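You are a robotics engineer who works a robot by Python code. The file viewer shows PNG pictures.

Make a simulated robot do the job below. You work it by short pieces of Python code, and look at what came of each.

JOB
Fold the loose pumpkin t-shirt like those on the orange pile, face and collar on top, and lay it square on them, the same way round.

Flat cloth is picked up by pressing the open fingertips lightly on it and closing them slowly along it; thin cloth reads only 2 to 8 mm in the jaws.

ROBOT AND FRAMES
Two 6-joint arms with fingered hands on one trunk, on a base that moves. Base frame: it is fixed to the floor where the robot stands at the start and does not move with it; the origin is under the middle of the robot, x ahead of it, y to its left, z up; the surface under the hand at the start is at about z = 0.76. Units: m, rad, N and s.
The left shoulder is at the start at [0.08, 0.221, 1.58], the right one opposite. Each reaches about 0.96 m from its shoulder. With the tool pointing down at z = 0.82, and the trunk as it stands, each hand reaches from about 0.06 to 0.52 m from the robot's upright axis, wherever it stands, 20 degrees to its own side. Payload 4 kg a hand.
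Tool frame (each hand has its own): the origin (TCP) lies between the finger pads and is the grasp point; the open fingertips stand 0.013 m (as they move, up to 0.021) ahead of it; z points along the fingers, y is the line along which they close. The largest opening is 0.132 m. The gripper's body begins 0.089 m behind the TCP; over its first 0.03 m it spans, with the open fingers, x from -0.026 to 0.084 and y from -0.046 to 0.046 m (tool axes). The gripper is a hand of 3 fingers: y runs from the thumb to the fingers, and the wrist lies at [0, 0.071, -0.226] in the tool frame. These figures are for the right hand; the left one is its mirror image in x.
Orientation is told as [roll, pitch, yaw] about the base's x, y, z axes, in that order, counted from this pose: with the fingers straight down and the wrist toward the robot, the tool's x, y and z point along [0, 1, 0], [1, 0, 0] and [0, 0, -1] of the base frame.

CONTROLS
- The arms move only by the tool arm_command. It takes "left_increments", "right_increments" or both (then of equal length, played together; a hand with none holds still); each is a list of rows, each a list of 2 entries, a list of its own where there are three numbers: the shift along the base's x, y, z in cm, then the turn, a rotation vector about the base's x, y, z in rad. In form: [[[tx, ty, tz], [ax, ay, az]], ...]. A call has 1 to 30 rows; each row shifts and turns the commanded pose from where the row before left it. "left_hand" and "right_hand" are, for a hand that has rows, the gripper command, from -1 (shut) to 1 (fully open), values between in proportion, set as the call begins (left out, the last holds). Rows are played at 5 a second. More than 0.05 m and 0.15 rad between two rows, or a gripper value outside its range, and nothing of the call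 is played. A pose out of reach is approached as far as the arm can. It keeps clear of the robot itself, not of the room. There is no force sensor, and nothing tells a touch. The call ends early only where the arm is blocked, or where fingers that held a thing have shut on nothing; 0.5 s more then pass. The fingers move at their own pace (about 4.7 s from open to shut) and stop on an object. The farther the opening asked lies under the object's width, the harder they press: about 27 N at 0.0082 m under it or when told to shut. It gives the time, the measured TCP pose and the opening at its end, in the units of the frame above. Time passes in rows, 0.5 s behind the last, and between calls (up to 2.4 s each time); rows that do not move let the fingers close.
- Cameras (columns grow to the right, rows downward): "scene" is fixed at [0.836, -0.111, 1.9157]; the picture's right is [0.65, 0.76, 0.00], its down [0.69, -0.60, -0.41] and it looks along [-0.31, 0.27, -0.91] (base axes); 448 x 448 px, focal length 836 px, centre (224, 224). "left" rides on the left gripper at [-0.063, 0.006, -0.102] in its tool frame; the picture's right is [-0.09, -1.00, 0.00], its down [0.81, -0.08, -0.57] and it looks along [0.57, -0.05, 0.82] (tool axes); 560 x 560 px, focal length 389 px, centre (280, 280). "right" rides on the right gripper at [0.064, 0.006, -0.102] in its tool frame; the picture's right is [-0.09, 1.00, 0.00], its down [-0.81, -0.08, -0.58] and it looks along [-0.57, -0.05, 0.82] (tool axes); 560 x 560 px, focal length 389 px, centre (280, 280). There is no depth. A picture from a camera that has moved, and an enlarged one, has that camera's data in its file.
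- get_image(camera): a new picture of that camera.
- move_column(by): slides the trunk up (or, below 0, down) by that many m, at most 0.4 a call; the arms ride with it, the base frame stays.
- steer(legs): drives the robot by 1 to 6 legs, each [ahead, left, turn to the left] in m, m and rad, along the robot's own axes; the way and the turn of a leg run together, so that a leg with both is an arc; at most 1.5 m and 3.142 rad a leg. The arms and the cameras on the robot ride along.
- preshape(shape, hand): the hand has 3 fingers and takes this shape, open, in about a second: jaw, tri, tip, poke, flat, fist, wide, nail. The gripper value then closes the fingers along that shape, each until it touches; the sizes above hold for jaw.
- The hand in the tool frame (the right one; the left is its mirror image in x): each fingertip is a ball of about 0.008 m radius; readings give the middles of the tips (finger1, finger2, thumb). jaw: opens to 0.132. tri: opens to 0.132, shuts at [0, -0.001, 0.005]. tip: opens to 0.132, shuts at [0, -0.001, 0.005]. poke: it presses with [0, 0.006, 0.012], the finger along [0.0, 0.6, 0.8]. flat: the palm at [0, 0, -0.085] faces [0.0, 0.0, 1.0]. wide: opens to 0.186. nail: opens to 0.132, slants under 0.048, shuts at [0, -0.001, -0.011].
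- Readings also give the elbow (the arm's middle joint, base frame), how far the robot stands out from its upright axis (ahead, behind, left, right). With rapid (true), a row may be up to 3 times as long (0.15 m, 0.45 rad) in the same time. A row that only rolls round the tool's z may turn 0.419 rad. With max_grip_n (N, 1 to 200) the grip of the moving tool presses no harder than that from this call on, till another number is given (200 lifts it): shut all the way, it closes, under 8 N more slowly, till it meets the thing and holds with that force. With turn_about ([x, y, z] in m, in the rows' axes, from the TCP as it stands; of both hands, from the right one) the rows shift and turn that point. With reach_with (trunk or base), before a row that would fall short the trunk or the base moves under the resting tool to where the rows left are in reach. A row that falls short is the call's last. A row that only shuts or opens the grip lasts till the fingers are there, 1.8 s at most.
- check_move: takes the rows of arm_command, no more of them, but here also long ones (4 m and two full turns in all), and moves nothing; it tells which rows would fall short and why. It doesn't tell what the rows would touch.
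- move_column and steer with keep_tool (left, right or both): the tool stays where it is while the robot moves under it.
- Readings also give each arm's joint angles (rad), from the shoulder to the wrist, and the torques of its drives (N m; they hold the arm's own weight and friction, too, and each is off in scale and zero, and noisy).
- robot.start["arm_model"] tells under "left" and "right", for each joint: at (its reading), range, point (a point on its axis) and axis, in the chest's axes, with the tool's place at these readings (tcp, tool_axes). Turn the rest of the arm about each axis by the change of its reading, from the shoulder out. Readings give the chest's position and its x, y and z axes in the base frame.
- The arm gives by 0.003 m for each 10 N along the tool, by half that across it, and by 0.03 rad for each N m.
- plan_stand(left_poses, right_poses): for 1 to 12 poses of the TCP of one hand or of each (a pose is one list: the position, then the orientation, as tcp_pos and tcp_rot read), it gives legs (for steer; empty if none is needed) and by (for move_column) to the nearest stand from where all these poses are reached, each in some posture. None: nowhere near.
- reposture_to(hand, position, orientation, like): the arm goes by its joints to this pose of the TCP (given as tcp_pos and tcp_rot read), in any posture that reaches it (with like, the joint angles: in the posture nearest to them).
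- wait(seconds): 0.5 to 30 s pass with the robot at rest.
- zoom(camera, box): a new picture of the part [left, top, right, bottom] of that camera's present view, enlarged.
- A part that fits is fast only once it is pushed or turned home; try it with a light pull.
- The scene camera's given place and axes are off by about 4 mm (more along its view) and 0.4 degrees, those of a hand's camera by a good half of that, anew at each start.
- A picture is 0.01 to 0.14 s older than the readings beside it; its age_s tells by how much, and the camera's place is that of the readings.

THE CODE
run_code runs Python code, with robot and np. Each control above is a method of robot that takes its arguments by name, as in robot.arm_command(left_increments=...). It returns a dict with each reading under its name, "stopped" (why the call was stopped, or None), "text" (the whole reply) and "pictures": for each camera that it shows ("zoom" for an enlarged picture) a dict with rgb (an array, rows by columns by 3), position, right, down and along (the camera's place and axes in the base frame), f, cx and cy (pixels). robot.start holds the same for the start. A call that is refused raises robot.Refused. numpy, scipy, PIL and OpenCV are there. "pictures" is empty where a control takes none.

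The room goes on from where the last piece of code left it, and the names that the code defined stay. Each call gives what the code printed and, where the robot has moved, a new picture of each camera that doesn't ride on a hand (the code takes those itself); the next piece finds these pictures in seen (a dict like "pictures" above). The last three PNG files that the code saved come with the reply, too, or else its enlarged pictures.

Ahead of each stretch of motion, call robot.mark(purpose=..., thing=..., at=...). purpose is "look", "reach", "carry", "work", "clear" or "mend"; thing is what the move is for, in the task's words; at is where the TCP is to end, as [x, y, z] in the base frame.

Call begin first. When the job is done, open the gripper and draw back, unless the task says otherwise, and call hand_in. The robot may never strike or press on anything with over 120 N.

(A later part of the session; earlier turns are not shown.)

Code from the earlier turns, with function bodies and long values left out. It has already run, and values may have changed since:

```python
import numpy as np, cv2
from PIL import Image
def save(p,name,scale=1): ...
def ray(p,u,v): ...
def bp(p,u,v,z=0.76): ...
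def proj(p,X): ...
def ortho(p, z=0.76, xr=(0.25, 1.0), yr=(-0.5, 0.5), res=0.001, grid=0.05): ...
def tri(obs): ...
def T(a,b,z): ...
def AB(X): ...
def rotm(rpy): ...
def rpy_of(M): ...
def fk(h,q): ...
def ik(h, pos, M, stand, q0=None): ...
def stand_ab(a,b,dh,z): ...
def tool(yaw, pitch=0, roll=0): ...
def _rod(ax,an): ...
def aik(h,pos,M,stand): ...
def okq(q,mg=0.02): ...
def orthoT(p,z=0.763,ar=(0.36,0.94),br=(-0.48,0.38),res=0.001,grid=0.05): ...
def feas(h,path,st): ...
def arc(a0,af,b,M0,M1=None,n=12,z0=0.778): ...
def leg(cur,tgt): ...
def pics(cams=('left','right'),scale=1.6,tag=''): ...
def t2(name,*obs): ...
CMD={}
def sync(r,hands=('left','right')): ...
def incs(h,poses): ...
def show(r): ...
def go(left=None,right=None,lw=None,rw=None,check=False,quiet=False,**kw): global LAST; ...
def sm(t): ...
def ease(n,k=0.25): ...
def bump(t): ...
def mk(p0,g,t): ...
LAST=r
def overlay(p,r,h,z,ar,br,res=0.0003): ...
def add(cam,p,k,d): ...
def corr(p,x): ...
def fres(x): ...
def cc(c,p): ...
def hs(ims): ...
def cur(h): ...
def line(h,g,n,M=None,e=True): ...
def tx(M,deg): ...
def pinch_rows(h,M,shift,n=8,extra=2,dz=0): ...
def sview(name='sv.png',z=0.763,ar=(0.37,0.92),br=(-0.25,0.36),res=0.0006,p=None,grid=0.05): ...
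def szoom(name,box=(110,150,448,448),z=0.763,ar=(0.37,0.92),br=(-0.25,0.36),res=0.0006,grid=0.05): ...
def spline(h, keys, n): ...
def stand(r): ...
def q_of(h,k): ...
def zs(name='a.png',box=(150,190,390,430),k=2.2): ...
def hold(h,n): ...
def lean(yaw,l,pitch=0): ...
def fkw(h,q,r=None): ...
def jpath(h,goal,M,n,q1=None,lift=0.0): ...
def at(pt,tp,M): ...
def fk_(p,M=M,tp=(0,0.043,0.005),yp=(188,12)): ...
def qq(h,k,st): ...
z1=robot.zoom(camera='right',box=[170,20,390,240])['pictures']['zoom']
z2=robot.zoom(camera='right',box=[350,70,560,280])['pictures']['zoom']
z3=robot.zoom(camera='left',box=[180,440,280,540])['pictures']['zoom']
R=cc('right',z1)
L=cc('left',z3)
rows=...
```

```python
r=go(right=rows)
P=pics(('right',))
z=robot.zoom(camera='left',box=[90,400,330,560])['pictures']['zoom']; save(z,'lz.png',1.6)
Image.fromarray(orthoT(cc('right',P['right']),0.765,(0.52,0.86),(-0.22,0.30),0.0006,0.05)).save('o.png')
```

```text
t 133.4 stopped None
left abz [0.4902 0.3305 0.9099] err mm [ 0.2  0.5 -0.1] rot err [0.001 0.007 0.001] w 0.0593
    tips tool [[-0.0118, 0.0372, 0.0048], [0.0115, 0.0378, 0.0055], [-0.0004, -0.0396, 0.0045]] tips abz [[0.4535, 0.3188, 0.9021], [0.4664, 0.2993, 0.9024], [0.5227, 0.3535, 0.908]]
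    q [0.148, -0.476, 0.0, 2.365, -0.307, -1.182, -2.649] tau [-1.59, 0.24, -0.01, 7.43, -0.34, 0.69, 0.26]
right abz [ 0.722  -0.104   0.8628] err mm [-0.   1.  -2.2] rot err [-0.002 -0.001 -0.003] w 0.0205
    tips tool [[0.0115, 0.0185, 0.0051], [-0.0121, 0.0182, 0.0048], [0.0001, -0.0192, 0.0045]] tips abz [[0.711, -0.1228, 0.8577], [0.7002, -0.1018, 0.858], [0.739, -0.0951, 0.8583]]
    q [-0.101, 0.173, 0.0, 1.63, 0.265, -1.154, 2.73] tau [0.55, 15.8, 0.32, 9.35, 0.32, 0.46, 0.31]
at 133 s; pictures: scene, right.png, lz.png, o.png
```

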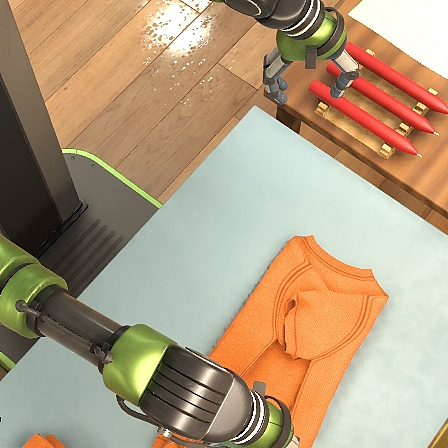

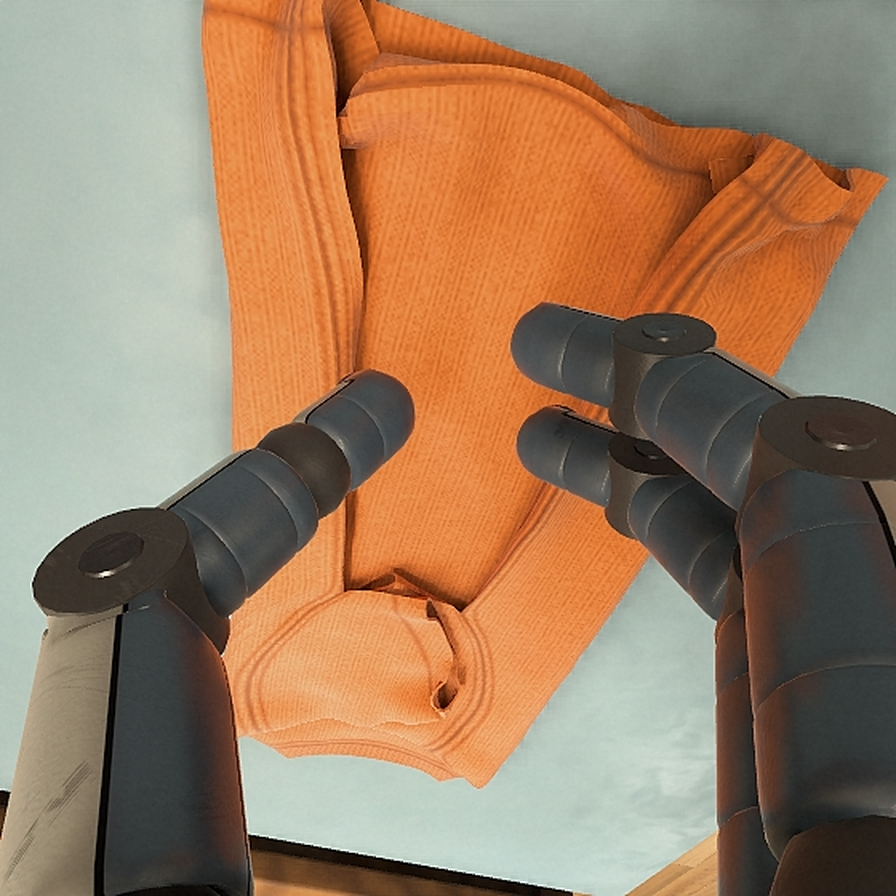

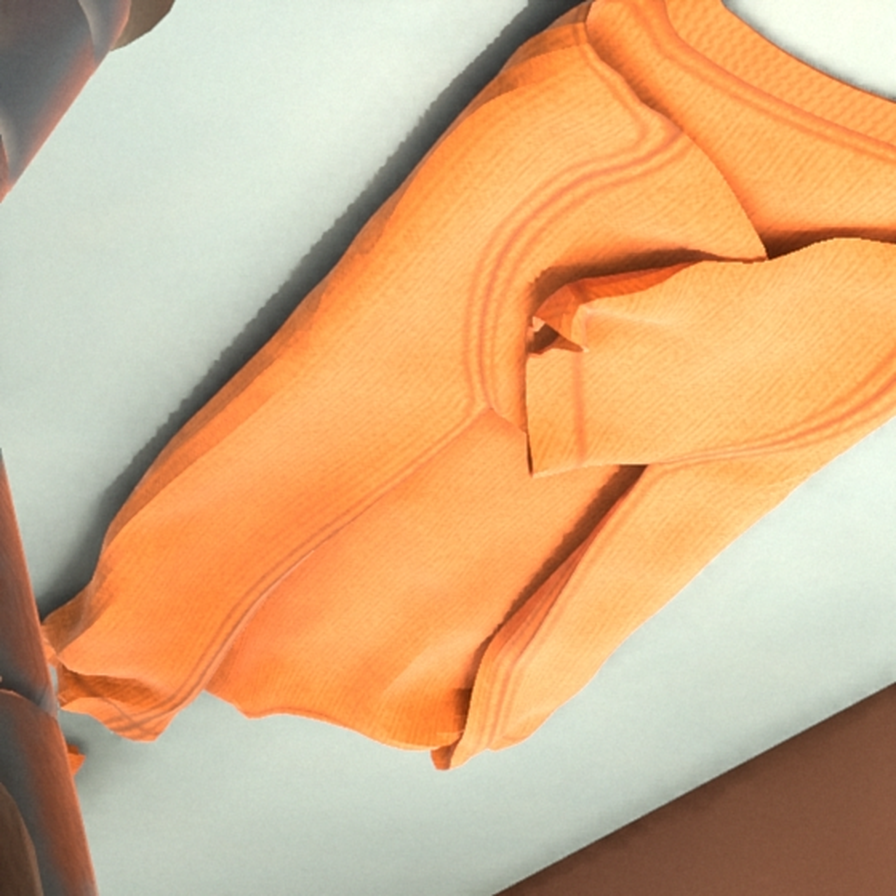

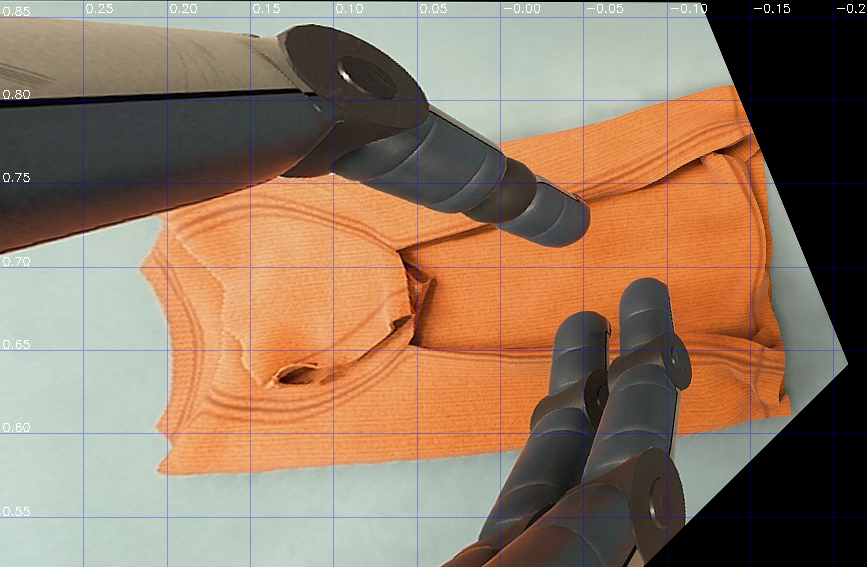

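```python
P0=P
ML=tx(tool(190),1.0)
Lr=spline('left',[(0.49,0.33,0.91,215,5),(0.58,0.19,0.89,203,3),(0.648,0.055,0.84,192,0),(0.657,0.022,0.80,190,0)],14)
Rr=hold('right',2)+spline('right',[(0.722,-0.105,0.865,-152,0),(0.78,-0.105,0.85,-154,0),(0.811,-0.098,0.815,-156,0)],12)
c=go(left=Lr,right=Rr,check=True)
for k in [(0.657,0.022,0.776,190,0,0),(0.62,-0.06,0.776,250,0,0),(0.612,-0.08,0.776,274,0,0)]: print(q_of('left',k))
for k in [(0.811,-0.098,0.78,-156,0,0),(0.75,-0.11,0.78,-156,0,0)]: print(q_of('right',k))
```

```text
every row is in reach
left fingertips at the last pose, as now bent (base frame): [[0.602, 0.142, 0.795], [0.611, 0.119, 0.795], [0.678, 0.158, 0.796]]
right fingertips at the last pose, as now bent (base frame): [[0.807, 0.036, 0.808], [0.793, 0.055, 0.808], [0.83, 0.067, 0.809]]
[-0.59  0.18  0.    1.36 -0.53 -1.07 -2.23]
[-0.79  0.48  0.    0.91 -0.63 -1.71 -1.12]
[-0.8   0.63  0.    0.66 -0.45 -1.84 -0.7 ]
[-0.11  0.45  0.    0.98  0.29 -0.78  2.69]
[-0.09  0.25  0.    1.28  0.27 -0.88  2.71]
at 133 s; pictures: scene
```

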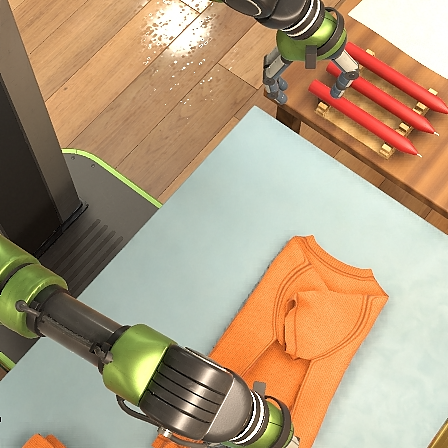

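```python
robot.mark(purpose='reach',thing='pumpkin t-shirt strip',at=T(0.659,0.008,0.776).tolist())
Lr=spline('left',[(0.49,0.33,0.91,215,5),(0.58,0.185,0.89,203,3),(0.65,0.04,0.845,190,0),(0.659,0.008,0.803,186,0)],14)
r=go(left=Lr,right=Rr,lw=0.078)
P=pics(('left','right'))
Image.fromarray(overlay(cc('right',P['right']),LAST,'right',0.772,(0.68,0.86),(-0.18,0.05))).save('o.png')
```

```text
Traceback (most recent call last):
  File "code86", line 3, in <module>
    r=go(left=Lr,right=Rr,lw=0.078)
  File "code12", line 29, in go
    r=robot.arm_command(**args,**kw); LAST=r
Refused: row 7 steps farther than a row can; nothing moved
at 133 s; pictures: scene
```

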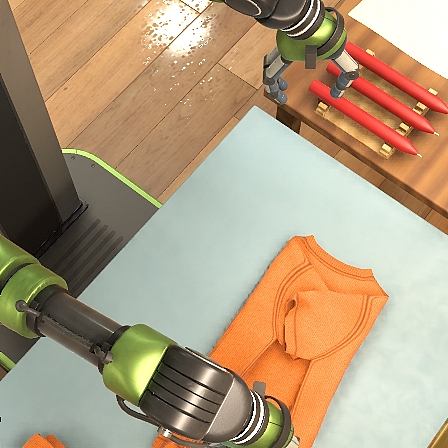

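```python
Lr=spline('left',[(0.49,0.33,0.91,215,5),(0.58,0.185,0.89,203,3),(0.65,0.04,0.845,190,0),(0.659,0.008,0.803,186,0)],17)
Rr=hold('right',4)+spline('right',[(0.722,-0.105,0.865,-152,0),(0.78,-0.105,0.85,-154,0),(0.811,-0.098,0.815,-156,0)],13)
r=go(left=Lr,right=Rr,lw=0.078)
P=pics(('left','right'))
Image.fromarray(overlay(cc('right',P['right']),LAST,'right',0.772,(0.68,0.86),(-0.18,0.05))).save('o.png')
```

```text
t 137.3 stopped None
left abz [0.6596 0.0077 0.8031] err mm [ 0.6 -0.3  0.1] rot err [0.    0.    0.004] w 0.0775
    tips tool [[-0.0116, 0.0458, 0.0051], [0.0116, 0.0469, 0.0048], [-0.0007, -0.0483, 0.0041]] tips abz [[0.6128, 0.0143, 0.798], [0.6143, -0.0089, 0.7983], [0.7075, 0.0137, 0.799]]
    q [-0.613, 0.19, 0.0, 1.435, -0.494, -1.114, -2.316] tau [-1.69, 15.61, -0.7, 7.17, -0.39, 0.56, 0.13]
right abz [ 0.8109 -0.0976  0.8125] err mm [-0.1  0.4 -2.5] rot err [0.    0.004 0.004] w 0.0205
    tips tool [[0.0115, 0.0185, 0.0051], [-0.0121, 0.0182, 0.0048], [0.0001, -0.0192, 0.0045]] tips abz [[0.7988, -0.1156, 0.8075], [0.7893, -0.094, 0.8078], [0.8285, -0.0898, 0.8079]]
    q [-0.105, 0.424, 0.0, 1.127, 0.26, -0.897, 2.73] tau [-0.03, 21.35, -0.23, 8.13, 0.33, 0.71, 0.17]
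at 137 s; pictures: scene, left.png, right.png, o.png
```

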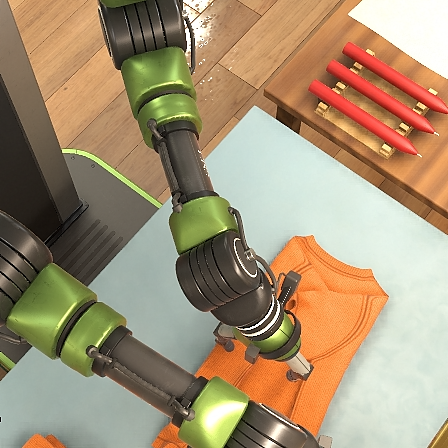

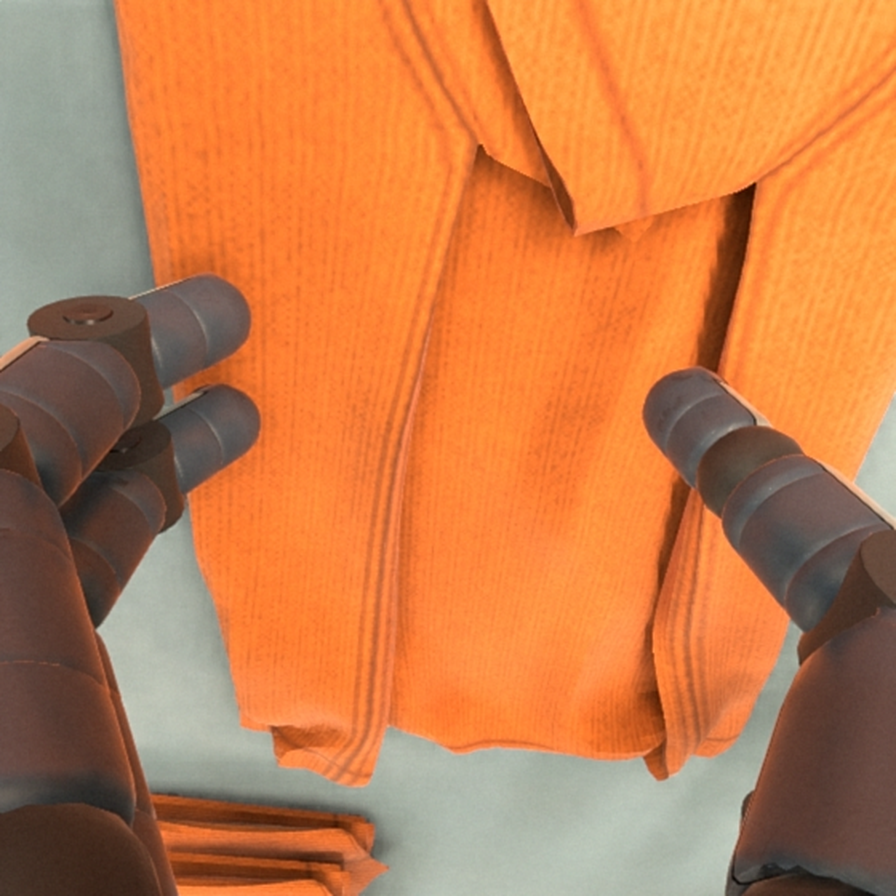

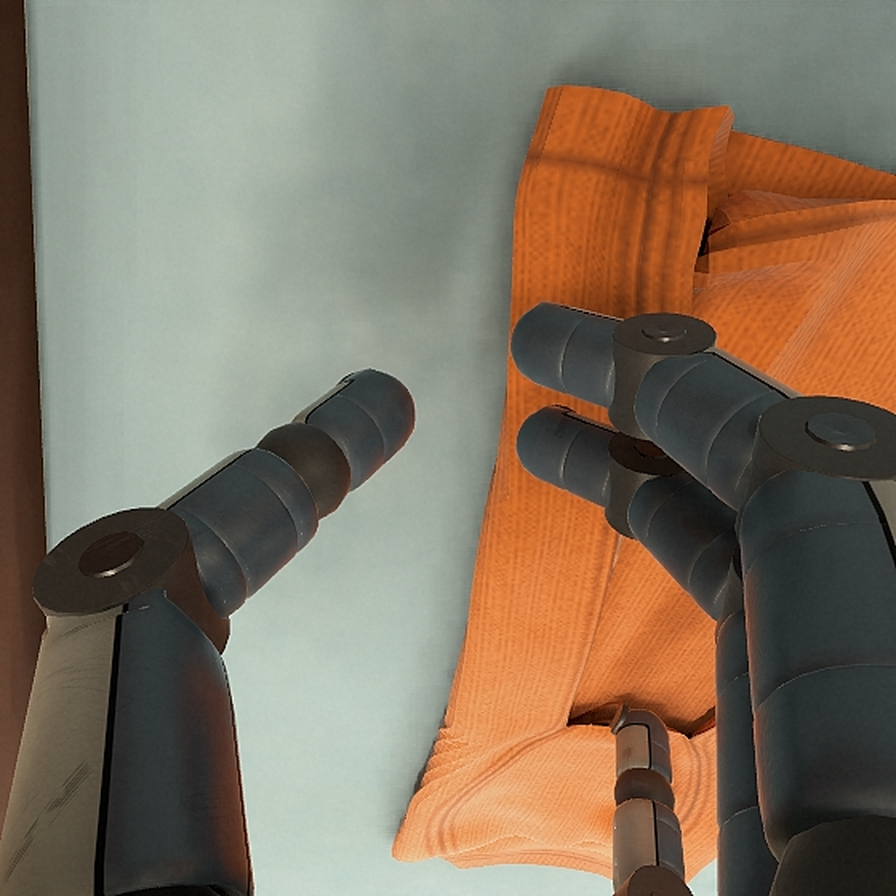

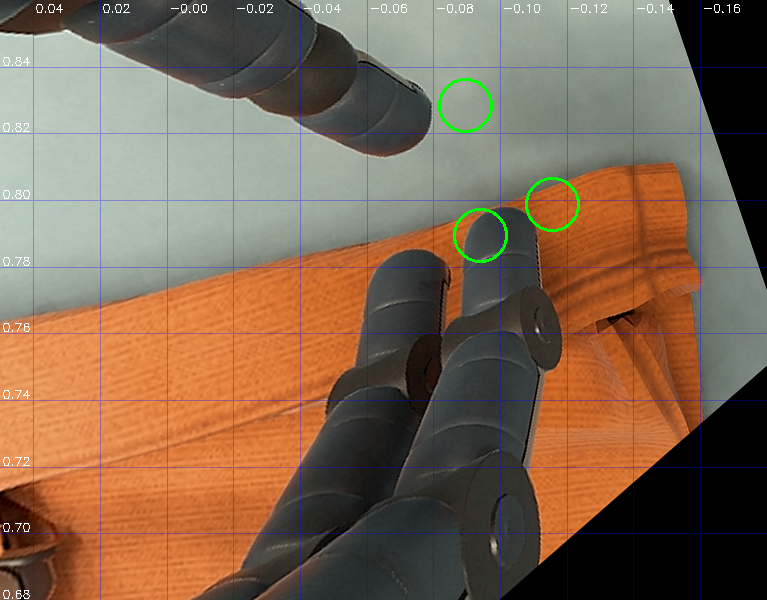

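```python
R0=cc('right',P0['right']); R1=cc('right',P['right']); L1=cc('left',P['left'])
a0=orthoT(R0,0.772,(0.72,0.83),(-0.17,-0.02),0.00025,0.02); a1=orthoT(R1,0.772,(0.72,0.83),(-0.17,-0.02),0.00025,0.02)
Image.fromarray(np.hstack([a0,a1])).save('o.png')
t2('seamx',(R0,305/1.6,30/1.6),(R1,660/1.6,178/1.6))
t2('flaptip',(R1,729/1.6,106/1.6),(L1,662/1.6,780/1.6))
t2('corner',(R1,550/1.6,87/1.6),(L1,738/1.6,745/1.6))
t2('edge',(R1,693/1.6,290/1.6),(L1,654/1.6,645/1.6))
```

```text
seamx [ 0.7818 -0.1444  0.7725] [0.0002 0.0002]
flaptip [ 0.7795 -0.1599  0.7798] [0.0012 0.0012]
corner [ 0.8116 -0.1508  0.7668] [0.0018 0.0018]
edge [ 0.7593 -0.1162  0.7554] [0.0075 0.0075]
at 137 s; pictures: o.png
```

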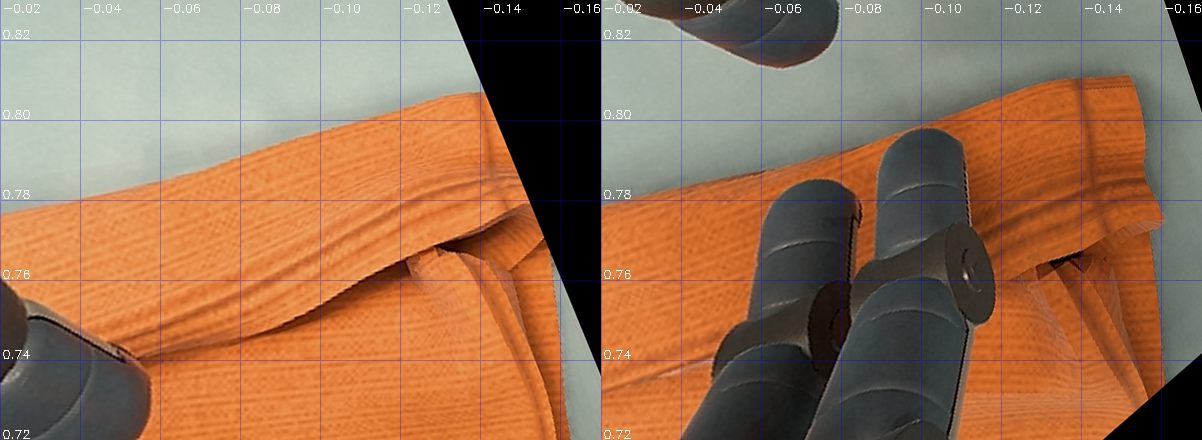

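```python
robot.mark(purpose='work',thing='roll the far side fold of the pumpkin t-shirt inward',at=T(0.765,-0.107,0.783).tolist())
ML=tx(tool(186),0.6)
Lr=line('left',(0.657,0.008,0.7757),5,ML); Lr+= [Lr[-1]]*9
Rr=line('right',(0.813,-0.101,0.783),5)
Rr+=[(T(0.813-0.045*t,-0.101-0.006*t,0.783),tool(-156)) for t in (np.arange(9)+1)/9]
r=go(left=Lr,right=Rr)
P=pics(('left','right'))
Image.fromarray(overlay(cc('right',P['right']),LAST,'right',0.772,(0.68,0.86),(-0.18,0.05))).save('o.png')
```

```text
Traceback (most recent call last):
  File "code89", line 2, in <module>
    ML=tx(tool(186),0.6)
          ~~~~^^^^^
  File "code6", line 39, in tool
    return Rot.from_rotvec(EA*np.radians(roll)).as_matrix()@Rot.from_rotvec(-EB*np.radians(pitch)).as_matrix()@rotm([0,0,TH+np.radians(yaw)])
                                                                                                               ~~~~^^^^^^^^^^^^^^^^^^^^^^^^^^
  File "code6", line 13, in rotm
    def rotm(rpy): return Rot.from_euler('xyz',rpy).as_matrix()@R0
                          ~~~~~~~~~~~~~~~~~~~~~~~~~~~~~~~~~~~~~^~~
ValueError: matmul: Input operand 1 does not have enough dimensions (has 0, gufunc core with signature (n?,k),(k,m?)->(n?,m?) requires 1)
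at 137 s; pictures: none, as the robot has not moved
```

```python
R0=np.array([[0,1,0],[1,0,0],[0,0,-1]],float).T
import types,dis
G=globals(); used={}
def gl(code):
    s={i.argval for i in dis.get_instructions(code) if i.opname in('LOAD_GLOBAL','LOAD_NAME')}
    for k in code.co_consts:
        if isinstance(k,types.CodeType): s|=gl(k)
    return s
for n,f in list(G.items()):
    if isinstance(f,types.FunctionType) and f.__globals__ is G:
        for g_ in gl(f.__code__):
            if g_ in G and not isinstance(G[g_],(types.FunctionType,types.ModuleType)): used.setdefault(g_,[]).append(n)
print({k:v for k,v in used.items()})
print(np.abs(tool(-156)-CMD['right'][1]).max(), np.abs(tool(186)-CMD['left'][1]).max())
```

```text
{'EB': ['T', 'AB', 'tool', 'orthoT', 'lean'], 'EA': ['T', 'AB', 'tool', 'orthoT'], 'EZ': ['T', 'AB', 'orthoT', 'jpath'], 'R0': ['rotm', 'rpy_of'], 'Rot': ['rotm', 'rpy_of', 'fk', 'ik', 'tool', 'aik', 'incs', 'show', 'corr', 'line', 'lean', 'jpath'], 'AM': ['fk', 'ik', 'aik'], 'IDX': ['ik', 'okq'], 'TH': ['stand_ab', 'tool'], 'RG': ['okq'], 'robot': ['pics', 'go', 'sview', 'szoom', 'zs'], 'CMD': ['sync', 'incs', 'show', 'go', 'cur', 'line', 'hold', 'jpath'], 'OBS': ['add', 'fres'], 'cams': ['fres'], 'names': ['fres'], 'flat': ['fres'], 'CAL': ['cc'], 'ST': ['q_of'], 'LAST': ['fkw', 'jpath']}
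0.0 0.0
at 137 s; pictures: none, as the robot has not moved
```

```python
robot.mark(purpose='work',thing='roll the far side fold of the pumpkin t-shirt inward',at=T(0.765,-0.107,0.783).tolist())
ML=tx(tool(186),0.6)
Lr=line('left',(0.657,0.008,0.7757),5,ML); Lr+= [Lr[-1]]*9
Rr=line('right',(0.813,-0.101,0.783),5)
Rr+=[(T(0.813-0.045*t,-0.101-0.006*t,0.783),tool(-156)) for t in (np.arange(9)+1)/9]
r=go(left=Lr,right=Rr)
P=pics(('left','right'))
Image.fromarray(overlay(cc('right',P['right']),LAST,'right',0.772,(0.68,0.86),(-0.18,0.05))).save('o.png')
```

```text
t 140.5 stopped None
left abz [0.658  0.0076 0.7772] err mm [ 1.  -0.4  1.5] rot err [-0.003  0.003  0.004] w 0.078
    tips tool [[-0.0123, 0.0474, 0.0049], [0.0116, 0.0469, 0.0048], [-0.0007, -0.0483, 0.0041]] tips abz [[0.6094, 0.0147, 0.7729], [0.6125, -0.009, 0.7731], [0.7058, 0.0135, 0.7724]]
    q [-0.607, 0.201, 0.0, 1.347, -0.497, -1.051, -2.283] tau [-1.7, 14.92, -0.57, 5.8, -0.37, 0.54, 0.25]
right abz [ 0.7677 -0.1065  0.7811] err mm [-0.3  0.5 -1.9] rot err [ 0.001  0.003 -0.005] w 0.0205
    tips tool [[0.0115, 0.0185, 0.0051], [-0.0121, 0.0182, 0.0048], [0.0001, -0.0192, 0.0045]] tips abz [[0.7554, -0.1244, 0.776], [0.7462, -0.1027, 0.7764], [0.7853, -0.0988, 0.7766]]
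    q [-0.096, 0.3, 0.0, 1.22, 0.267, -0.866, 2.719] tau [1.34, 17.73, -0.2, 8.74, 0.15, 0.51, 0.24]
at 141 s; pictures: scene, left.png, right.png, o.png
```

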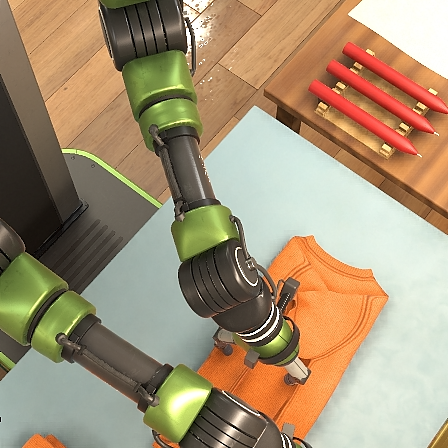

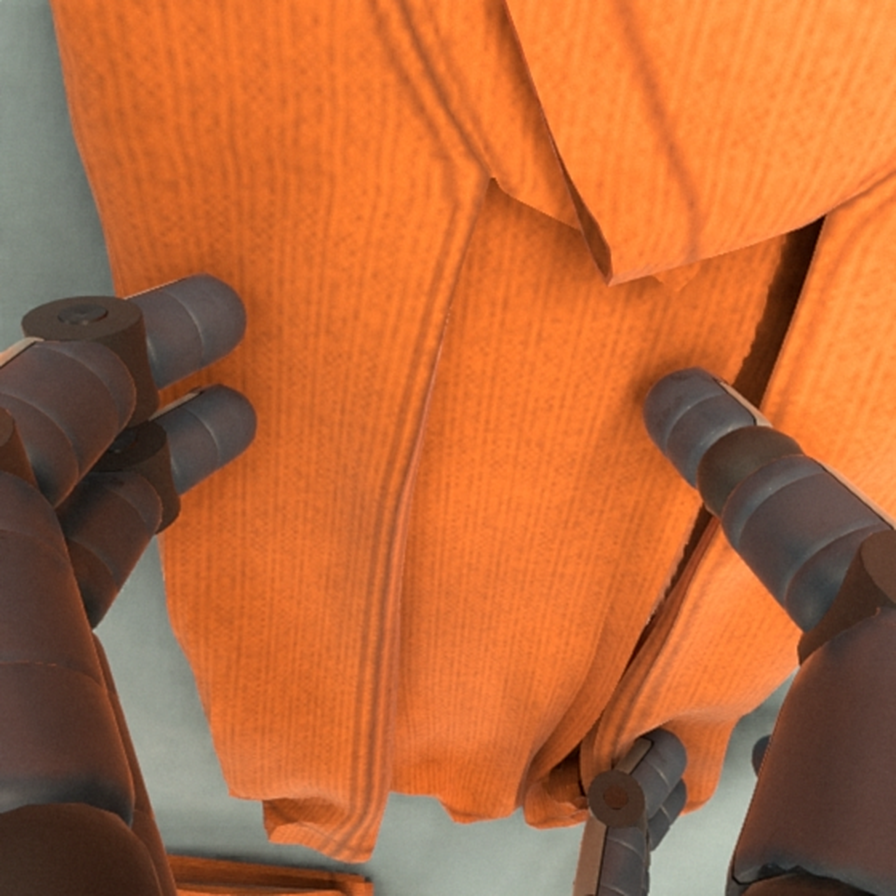

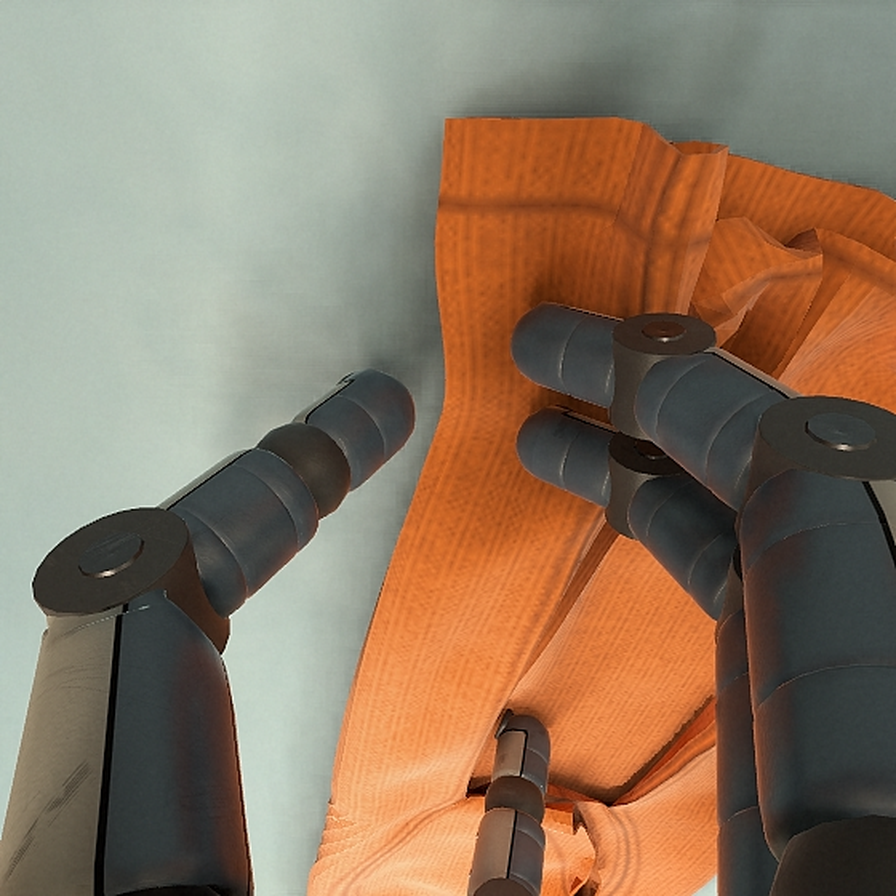

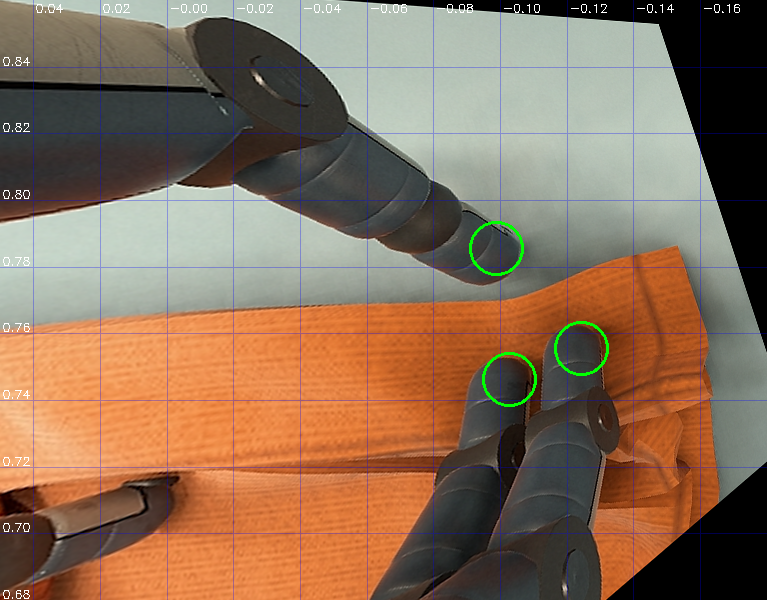

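```python
robot.mark(purpose='clear',thing='pumpkin t-shirt',at=T(0.76,-0.27,0.88).tolist())
Rr=spline('right',[(0.768,-0.107,0.783,-156,0),(0.768,-0.112,0.815,-156,0),(0.765,-0.18,0.865,-160,0),(0.76,-0.27,0.885,-165,0)],11)
c=go(right=Rr,check=True)
r=go(right=Rr,rw=0.034)
P=pics(('left','right'))
Image.fromarray(orthoT(cc('right',P['right']),0.766,(0.52,0.86),(-0.22,0.30),0.0006,0.05)).save('o.png')
```

```text
every row is in reach
right fingertips at the last pose, as now bent (base frame): [[0.786, -0.141, 0.878], [0.775, -0.12, 0.878], [0.814, -0.114, 0.879]]
t 144.4 stopped None
left abz [0.6579 0.0075 0.7771] err mm [ 0.9 -0.5  1.4] rot err [-0.002  0.003  0.004] w 0.0777
    tips tool [[-0.0123, 0.0474, 0.0049], [0.0116, 0.0469, 0.0048], [-0.0007, -0.0483, 0.0041]] tips abz [[0.6094, 0.0146, 0.7728], [0.6125, -0.0091, 0.773], [0.7058, 0.0134, 0.7723]]
    q [-0.607, 0.201, 0.0, 1.347, -0.497, -1.051, -2.285] tau [-1.88, 14.21, -0.33, 6.27, -0.16, 0.55, 0.23]
right abz [ 0.7596 -0.2691  0.8831] err mm [-0.4  0.9 -1.9] rot err [-0.001  0.002 -0.003] w 0.0343
    tips tool [[0.0124, 0.0246, 0.005], [-0.0116, 0.0256, 0.0048], [-0.0001, -0.0262, 0.0036]] tips abz [[0.739, -0.2874, 0.8781], [0.7319, -0.2645, 0.8784], [0.7849, -0.2623, 0.8794]]
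    q [0.218, 0.288, 0.0, 1.534, 0.321, -1.199, 2.644] tau [1.22, 18.52, 0.09, 8.42, 0.21, 0.62, 0.17]
at 144 s; pictures: scene, left.png, right.png, o.png
```

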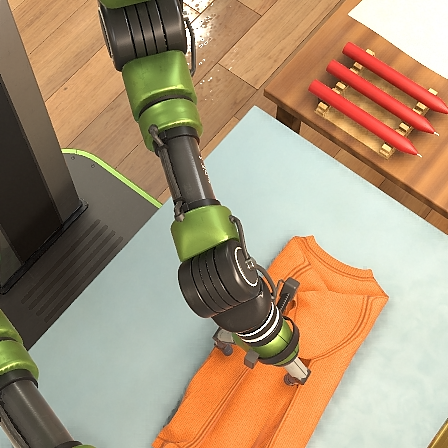

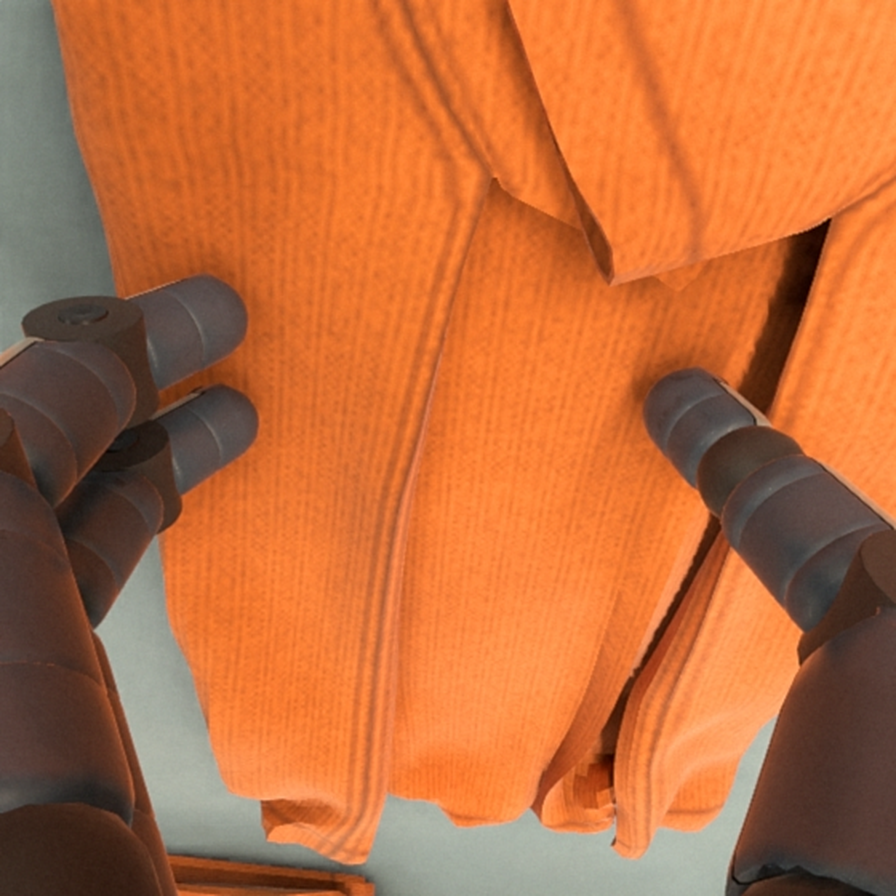

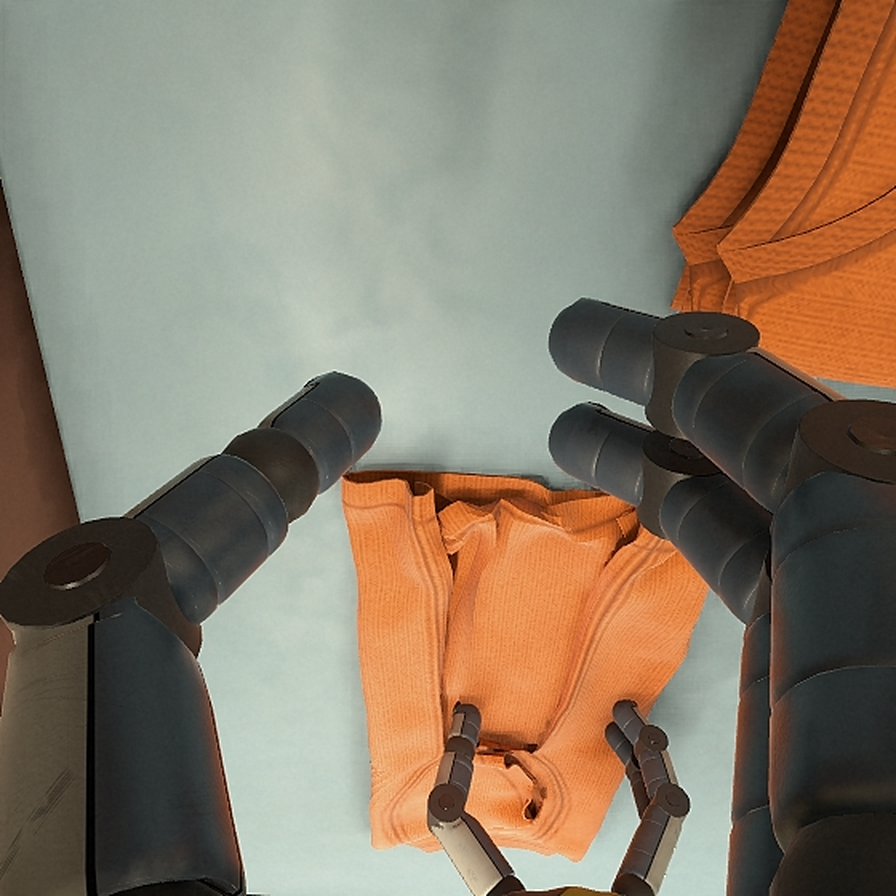

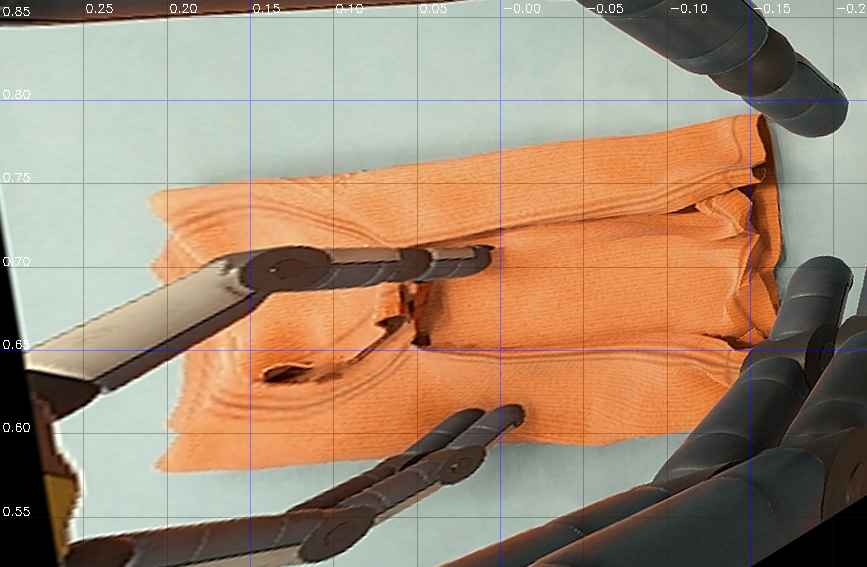

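```python
for bc in (-0.05,-0.07,-0.09):
    print('bc',bc,'turn end',q_of('left',(0.615,bc-0.022,0.775,270.6,0,0)))
    for a,z,pit in [(0.775,0.775,0),(0.62,0.93,10),(0.43,0.81,22),(0.60,0.78,0)]:
        print('  ',a,'L',q_of('left',(a,bc+0.06,z,188,pit,-8)),'R',q_of('right',(a,bc-0.06,z,-168,pit,8)))
```

```text
bc -0.05 turn end [-0.79  0.6   0.    0.71 -0.48 -1.83 -0.77]
   0.775 L [-0.44  0.48  0.    0.92 -0.37 -0.78 -2.34] R [-0.06  0.31  0.    1.16  0.29 -0.79  2.9 ]
   0.62 L [-0.66  0.01  0.    1.97 -0.51 -1.28 -2.3 ] R [-0.1  -0.19  0.    2.17  0.17 -1.09  3.07]
   0.43 L [-1.31 -0.37  0.    1.89 -1.07 -1.34 -1.43] R [-0.48 -0.81  0.    2.09 -0.88 -0.29 -2.1 ]
   0.6 L [-0.63  0.01  0.    1.58 -0.43 -1.03 -2.21] R [-0.09 -0.18  0.    1.76  0.24 -0.88  2.98]
bc -0.07 turn end [-0.81  0.68  0.    0.56 -0.46 -1.78 -0.72]
   0.775 L [-0.47  0.51  0.    0.86 -0.4  -0.78 -2.28] R [-0.01  0.31  0.    1.17  0.33 -0.8   2.85]
   0.62 L [-0.7   0.05  0.    1.93 -0.54 -1.29 -2.26] R [-0.03 -0.19  0.    2.17  0.22 -1.1   3.01]
   0.43 L [-1.33 -0.32  0.    1.85 -1.07 -1.36 -1.43] R [-0.2  -0.83  0.    2.09  0.14 -0.16  3.05]
   0.6 L [-0.67  0.04  0.    1.54 -0.46 -1.05 -2.16] R [-0.02 -0.18  0.    1.76  0.29 -0.9   2.9 ]
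bc -0.09 turn end None
   0.775 L [-0.5   0.55  0.    0.79 -0.43 -0.76 -2.22] R [ 0.03  0.31  0.    1.17  0.36 -0.81  2.8 ]
   0.62 L [-0.74  0.08  0.    1.89 -0.56 -1.31 -2.23] R [ 0.04 -0.19  0.    2.17  0.28 -1.12  2.94]
   0.43 L [-1.34 -0.27  0.    1.81 -1.07 -1.38 -1.43] R [ 0.11 -0.83  0.    2.09  1.03 -0.35  2.05]
   0.6 L [-0.71  0.08  0.    1.5  -0.48 -1.06 -2.12] R [ 0.04 -0.18  0.    1.76  0.34 -0.92  2.83]
at 144 s; pictures: none, as the robot has not moved
```

```python
robot.mark(purpose='work',thing='turn the pumpkin t-shirt strip for the cross fold',at=T(0.617,-0.09,0.775).tolist())
n=24; s=ease(n,0.2)
Lr=[(T(0.657,0.008,0.775),tx(tool(186),2.0))]
for t in s:
    u=t**1.5
    Lr.append((T(0.657+(0.617-0.657)*u,0.008+(-0.09-0.008)*u,0.775),tx(tool(186+84.6*t),2.0)))
c=go(left=Lr,check=True)
if 'every row' in c['text']:
    r=go(left=Lr)
    P=pics(('right',))
    Image.fromarray(orthoT(cc('right',P['right']),0.766,(0.38,0.86),(-0.25,0.10),0.0006,0.05)).save('o.png')
    sview()
```

```text
every row is in reach
left fingertips at the last pose, as now bent (base frame): [[0.621, -0.022, 0.771], [0.645, -0.017, 0.771], [0.614, 0.074, 0.769]]
t 150.0 stopped None
left abz [ 0.6182 -0.0905  0.7766] err mm [ 1.2 -0.5  1.6] rot err [ 0.004  0.005 -0.001] w 0.0653
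    tips tool [[-0.0116, 0.039, 0.0047], [0.012, 0.04, 0.0051], [0.0004, -0.0433, 0.0041]] tips abz [[0.6069, -0.1297, 0.7732], [0.6305, -0.1305, 0.7727], [0.6182, -0.0473, 0.7712]]
    q [-0.801, 0.646, 0.0, 0.653, -0.45, -1.794, -0.75] tau [-1.81, 20.23, -0.16, 3.9, 0.41, 0.32, 0.3]
right abz [ 0.7598 -0.2693  0.8832] err mm [-0.2  0.7 -1.8] rot err [-0.001  0.002 -0.003] w 0.0343
    tips tool [[0.0124, 0.0246, 0.005], [-0.0116, 0.0256, 0.0048], [-0.0001, -0.0262, 0.0036]] tips abz [[0.7392, -0.2876, 0.8782], [0.7321, -0.2647, 0.8785], [0.7851, -0.2625, 0.8795]]
    q [0.218, 0.288, 0.0, 1.536, 0.321, -1.199, 2.644] tau [1.17, 18.28, 0.15, 8.91, 0.31, 0.64, 0.11]
at 150 s; pictures: scene, right.png, o.png, sv.png
```

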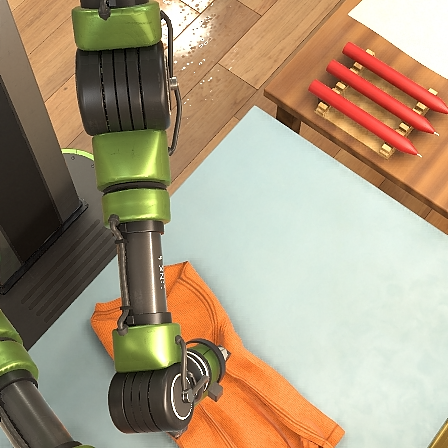

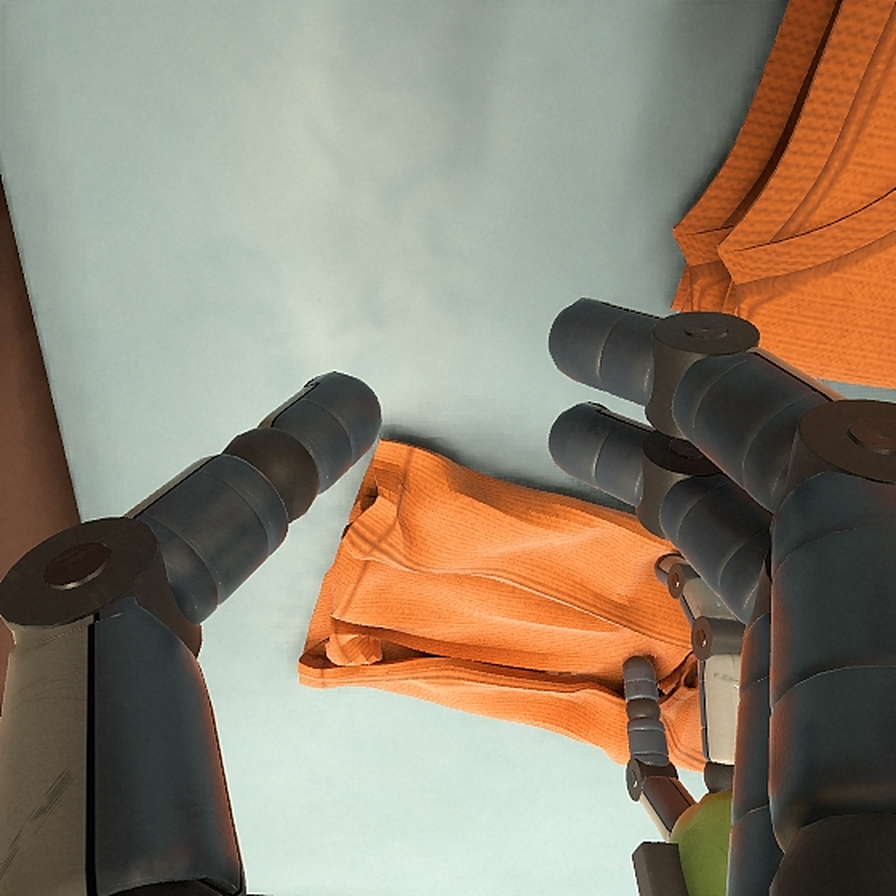

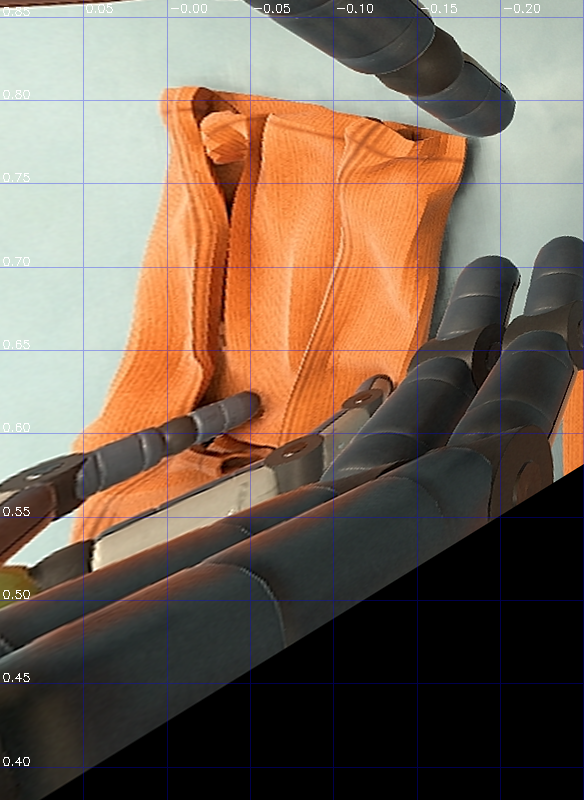

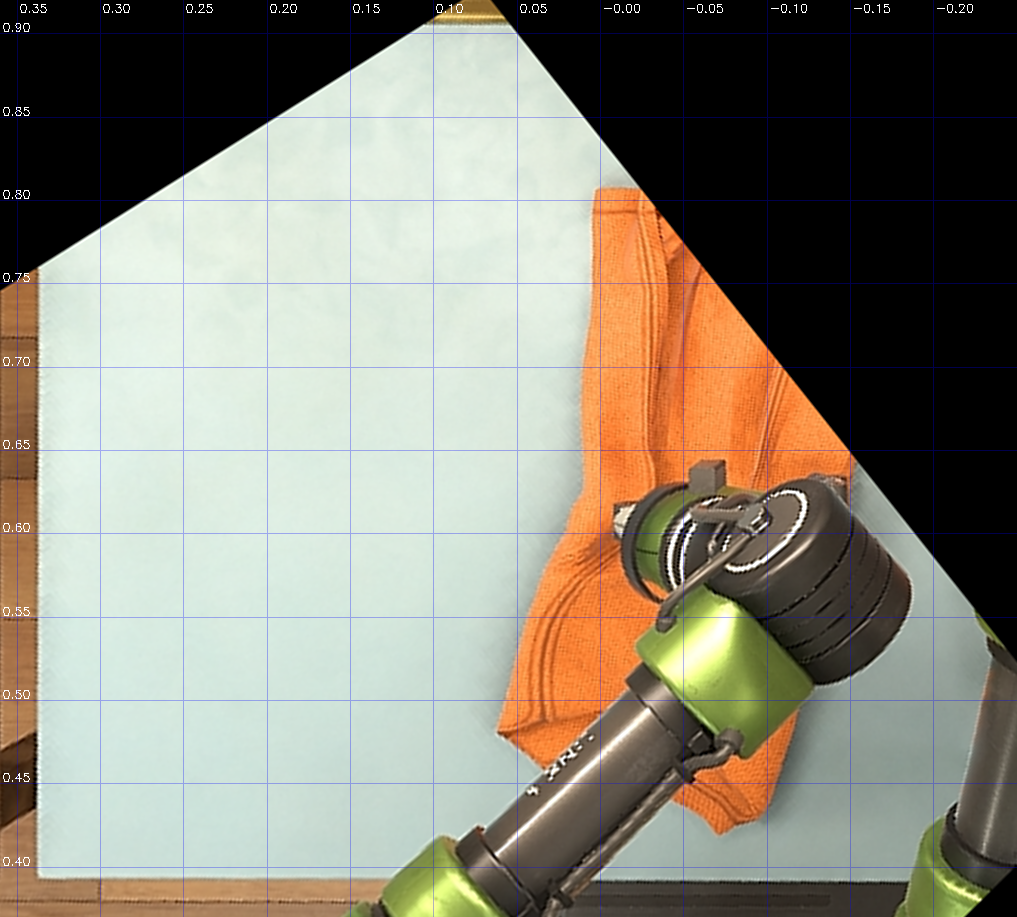

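```python
P=pics(('left',))
z1=robot.zoom(camera='right',box=[170,250,470,500])['pictures']['zoom']; save(z1,'rz1.png',1.7)
zs('a.png',(70,230,370,448))
```

```text
at 150 s; pictures: left.png, rz1.png, a.png
```

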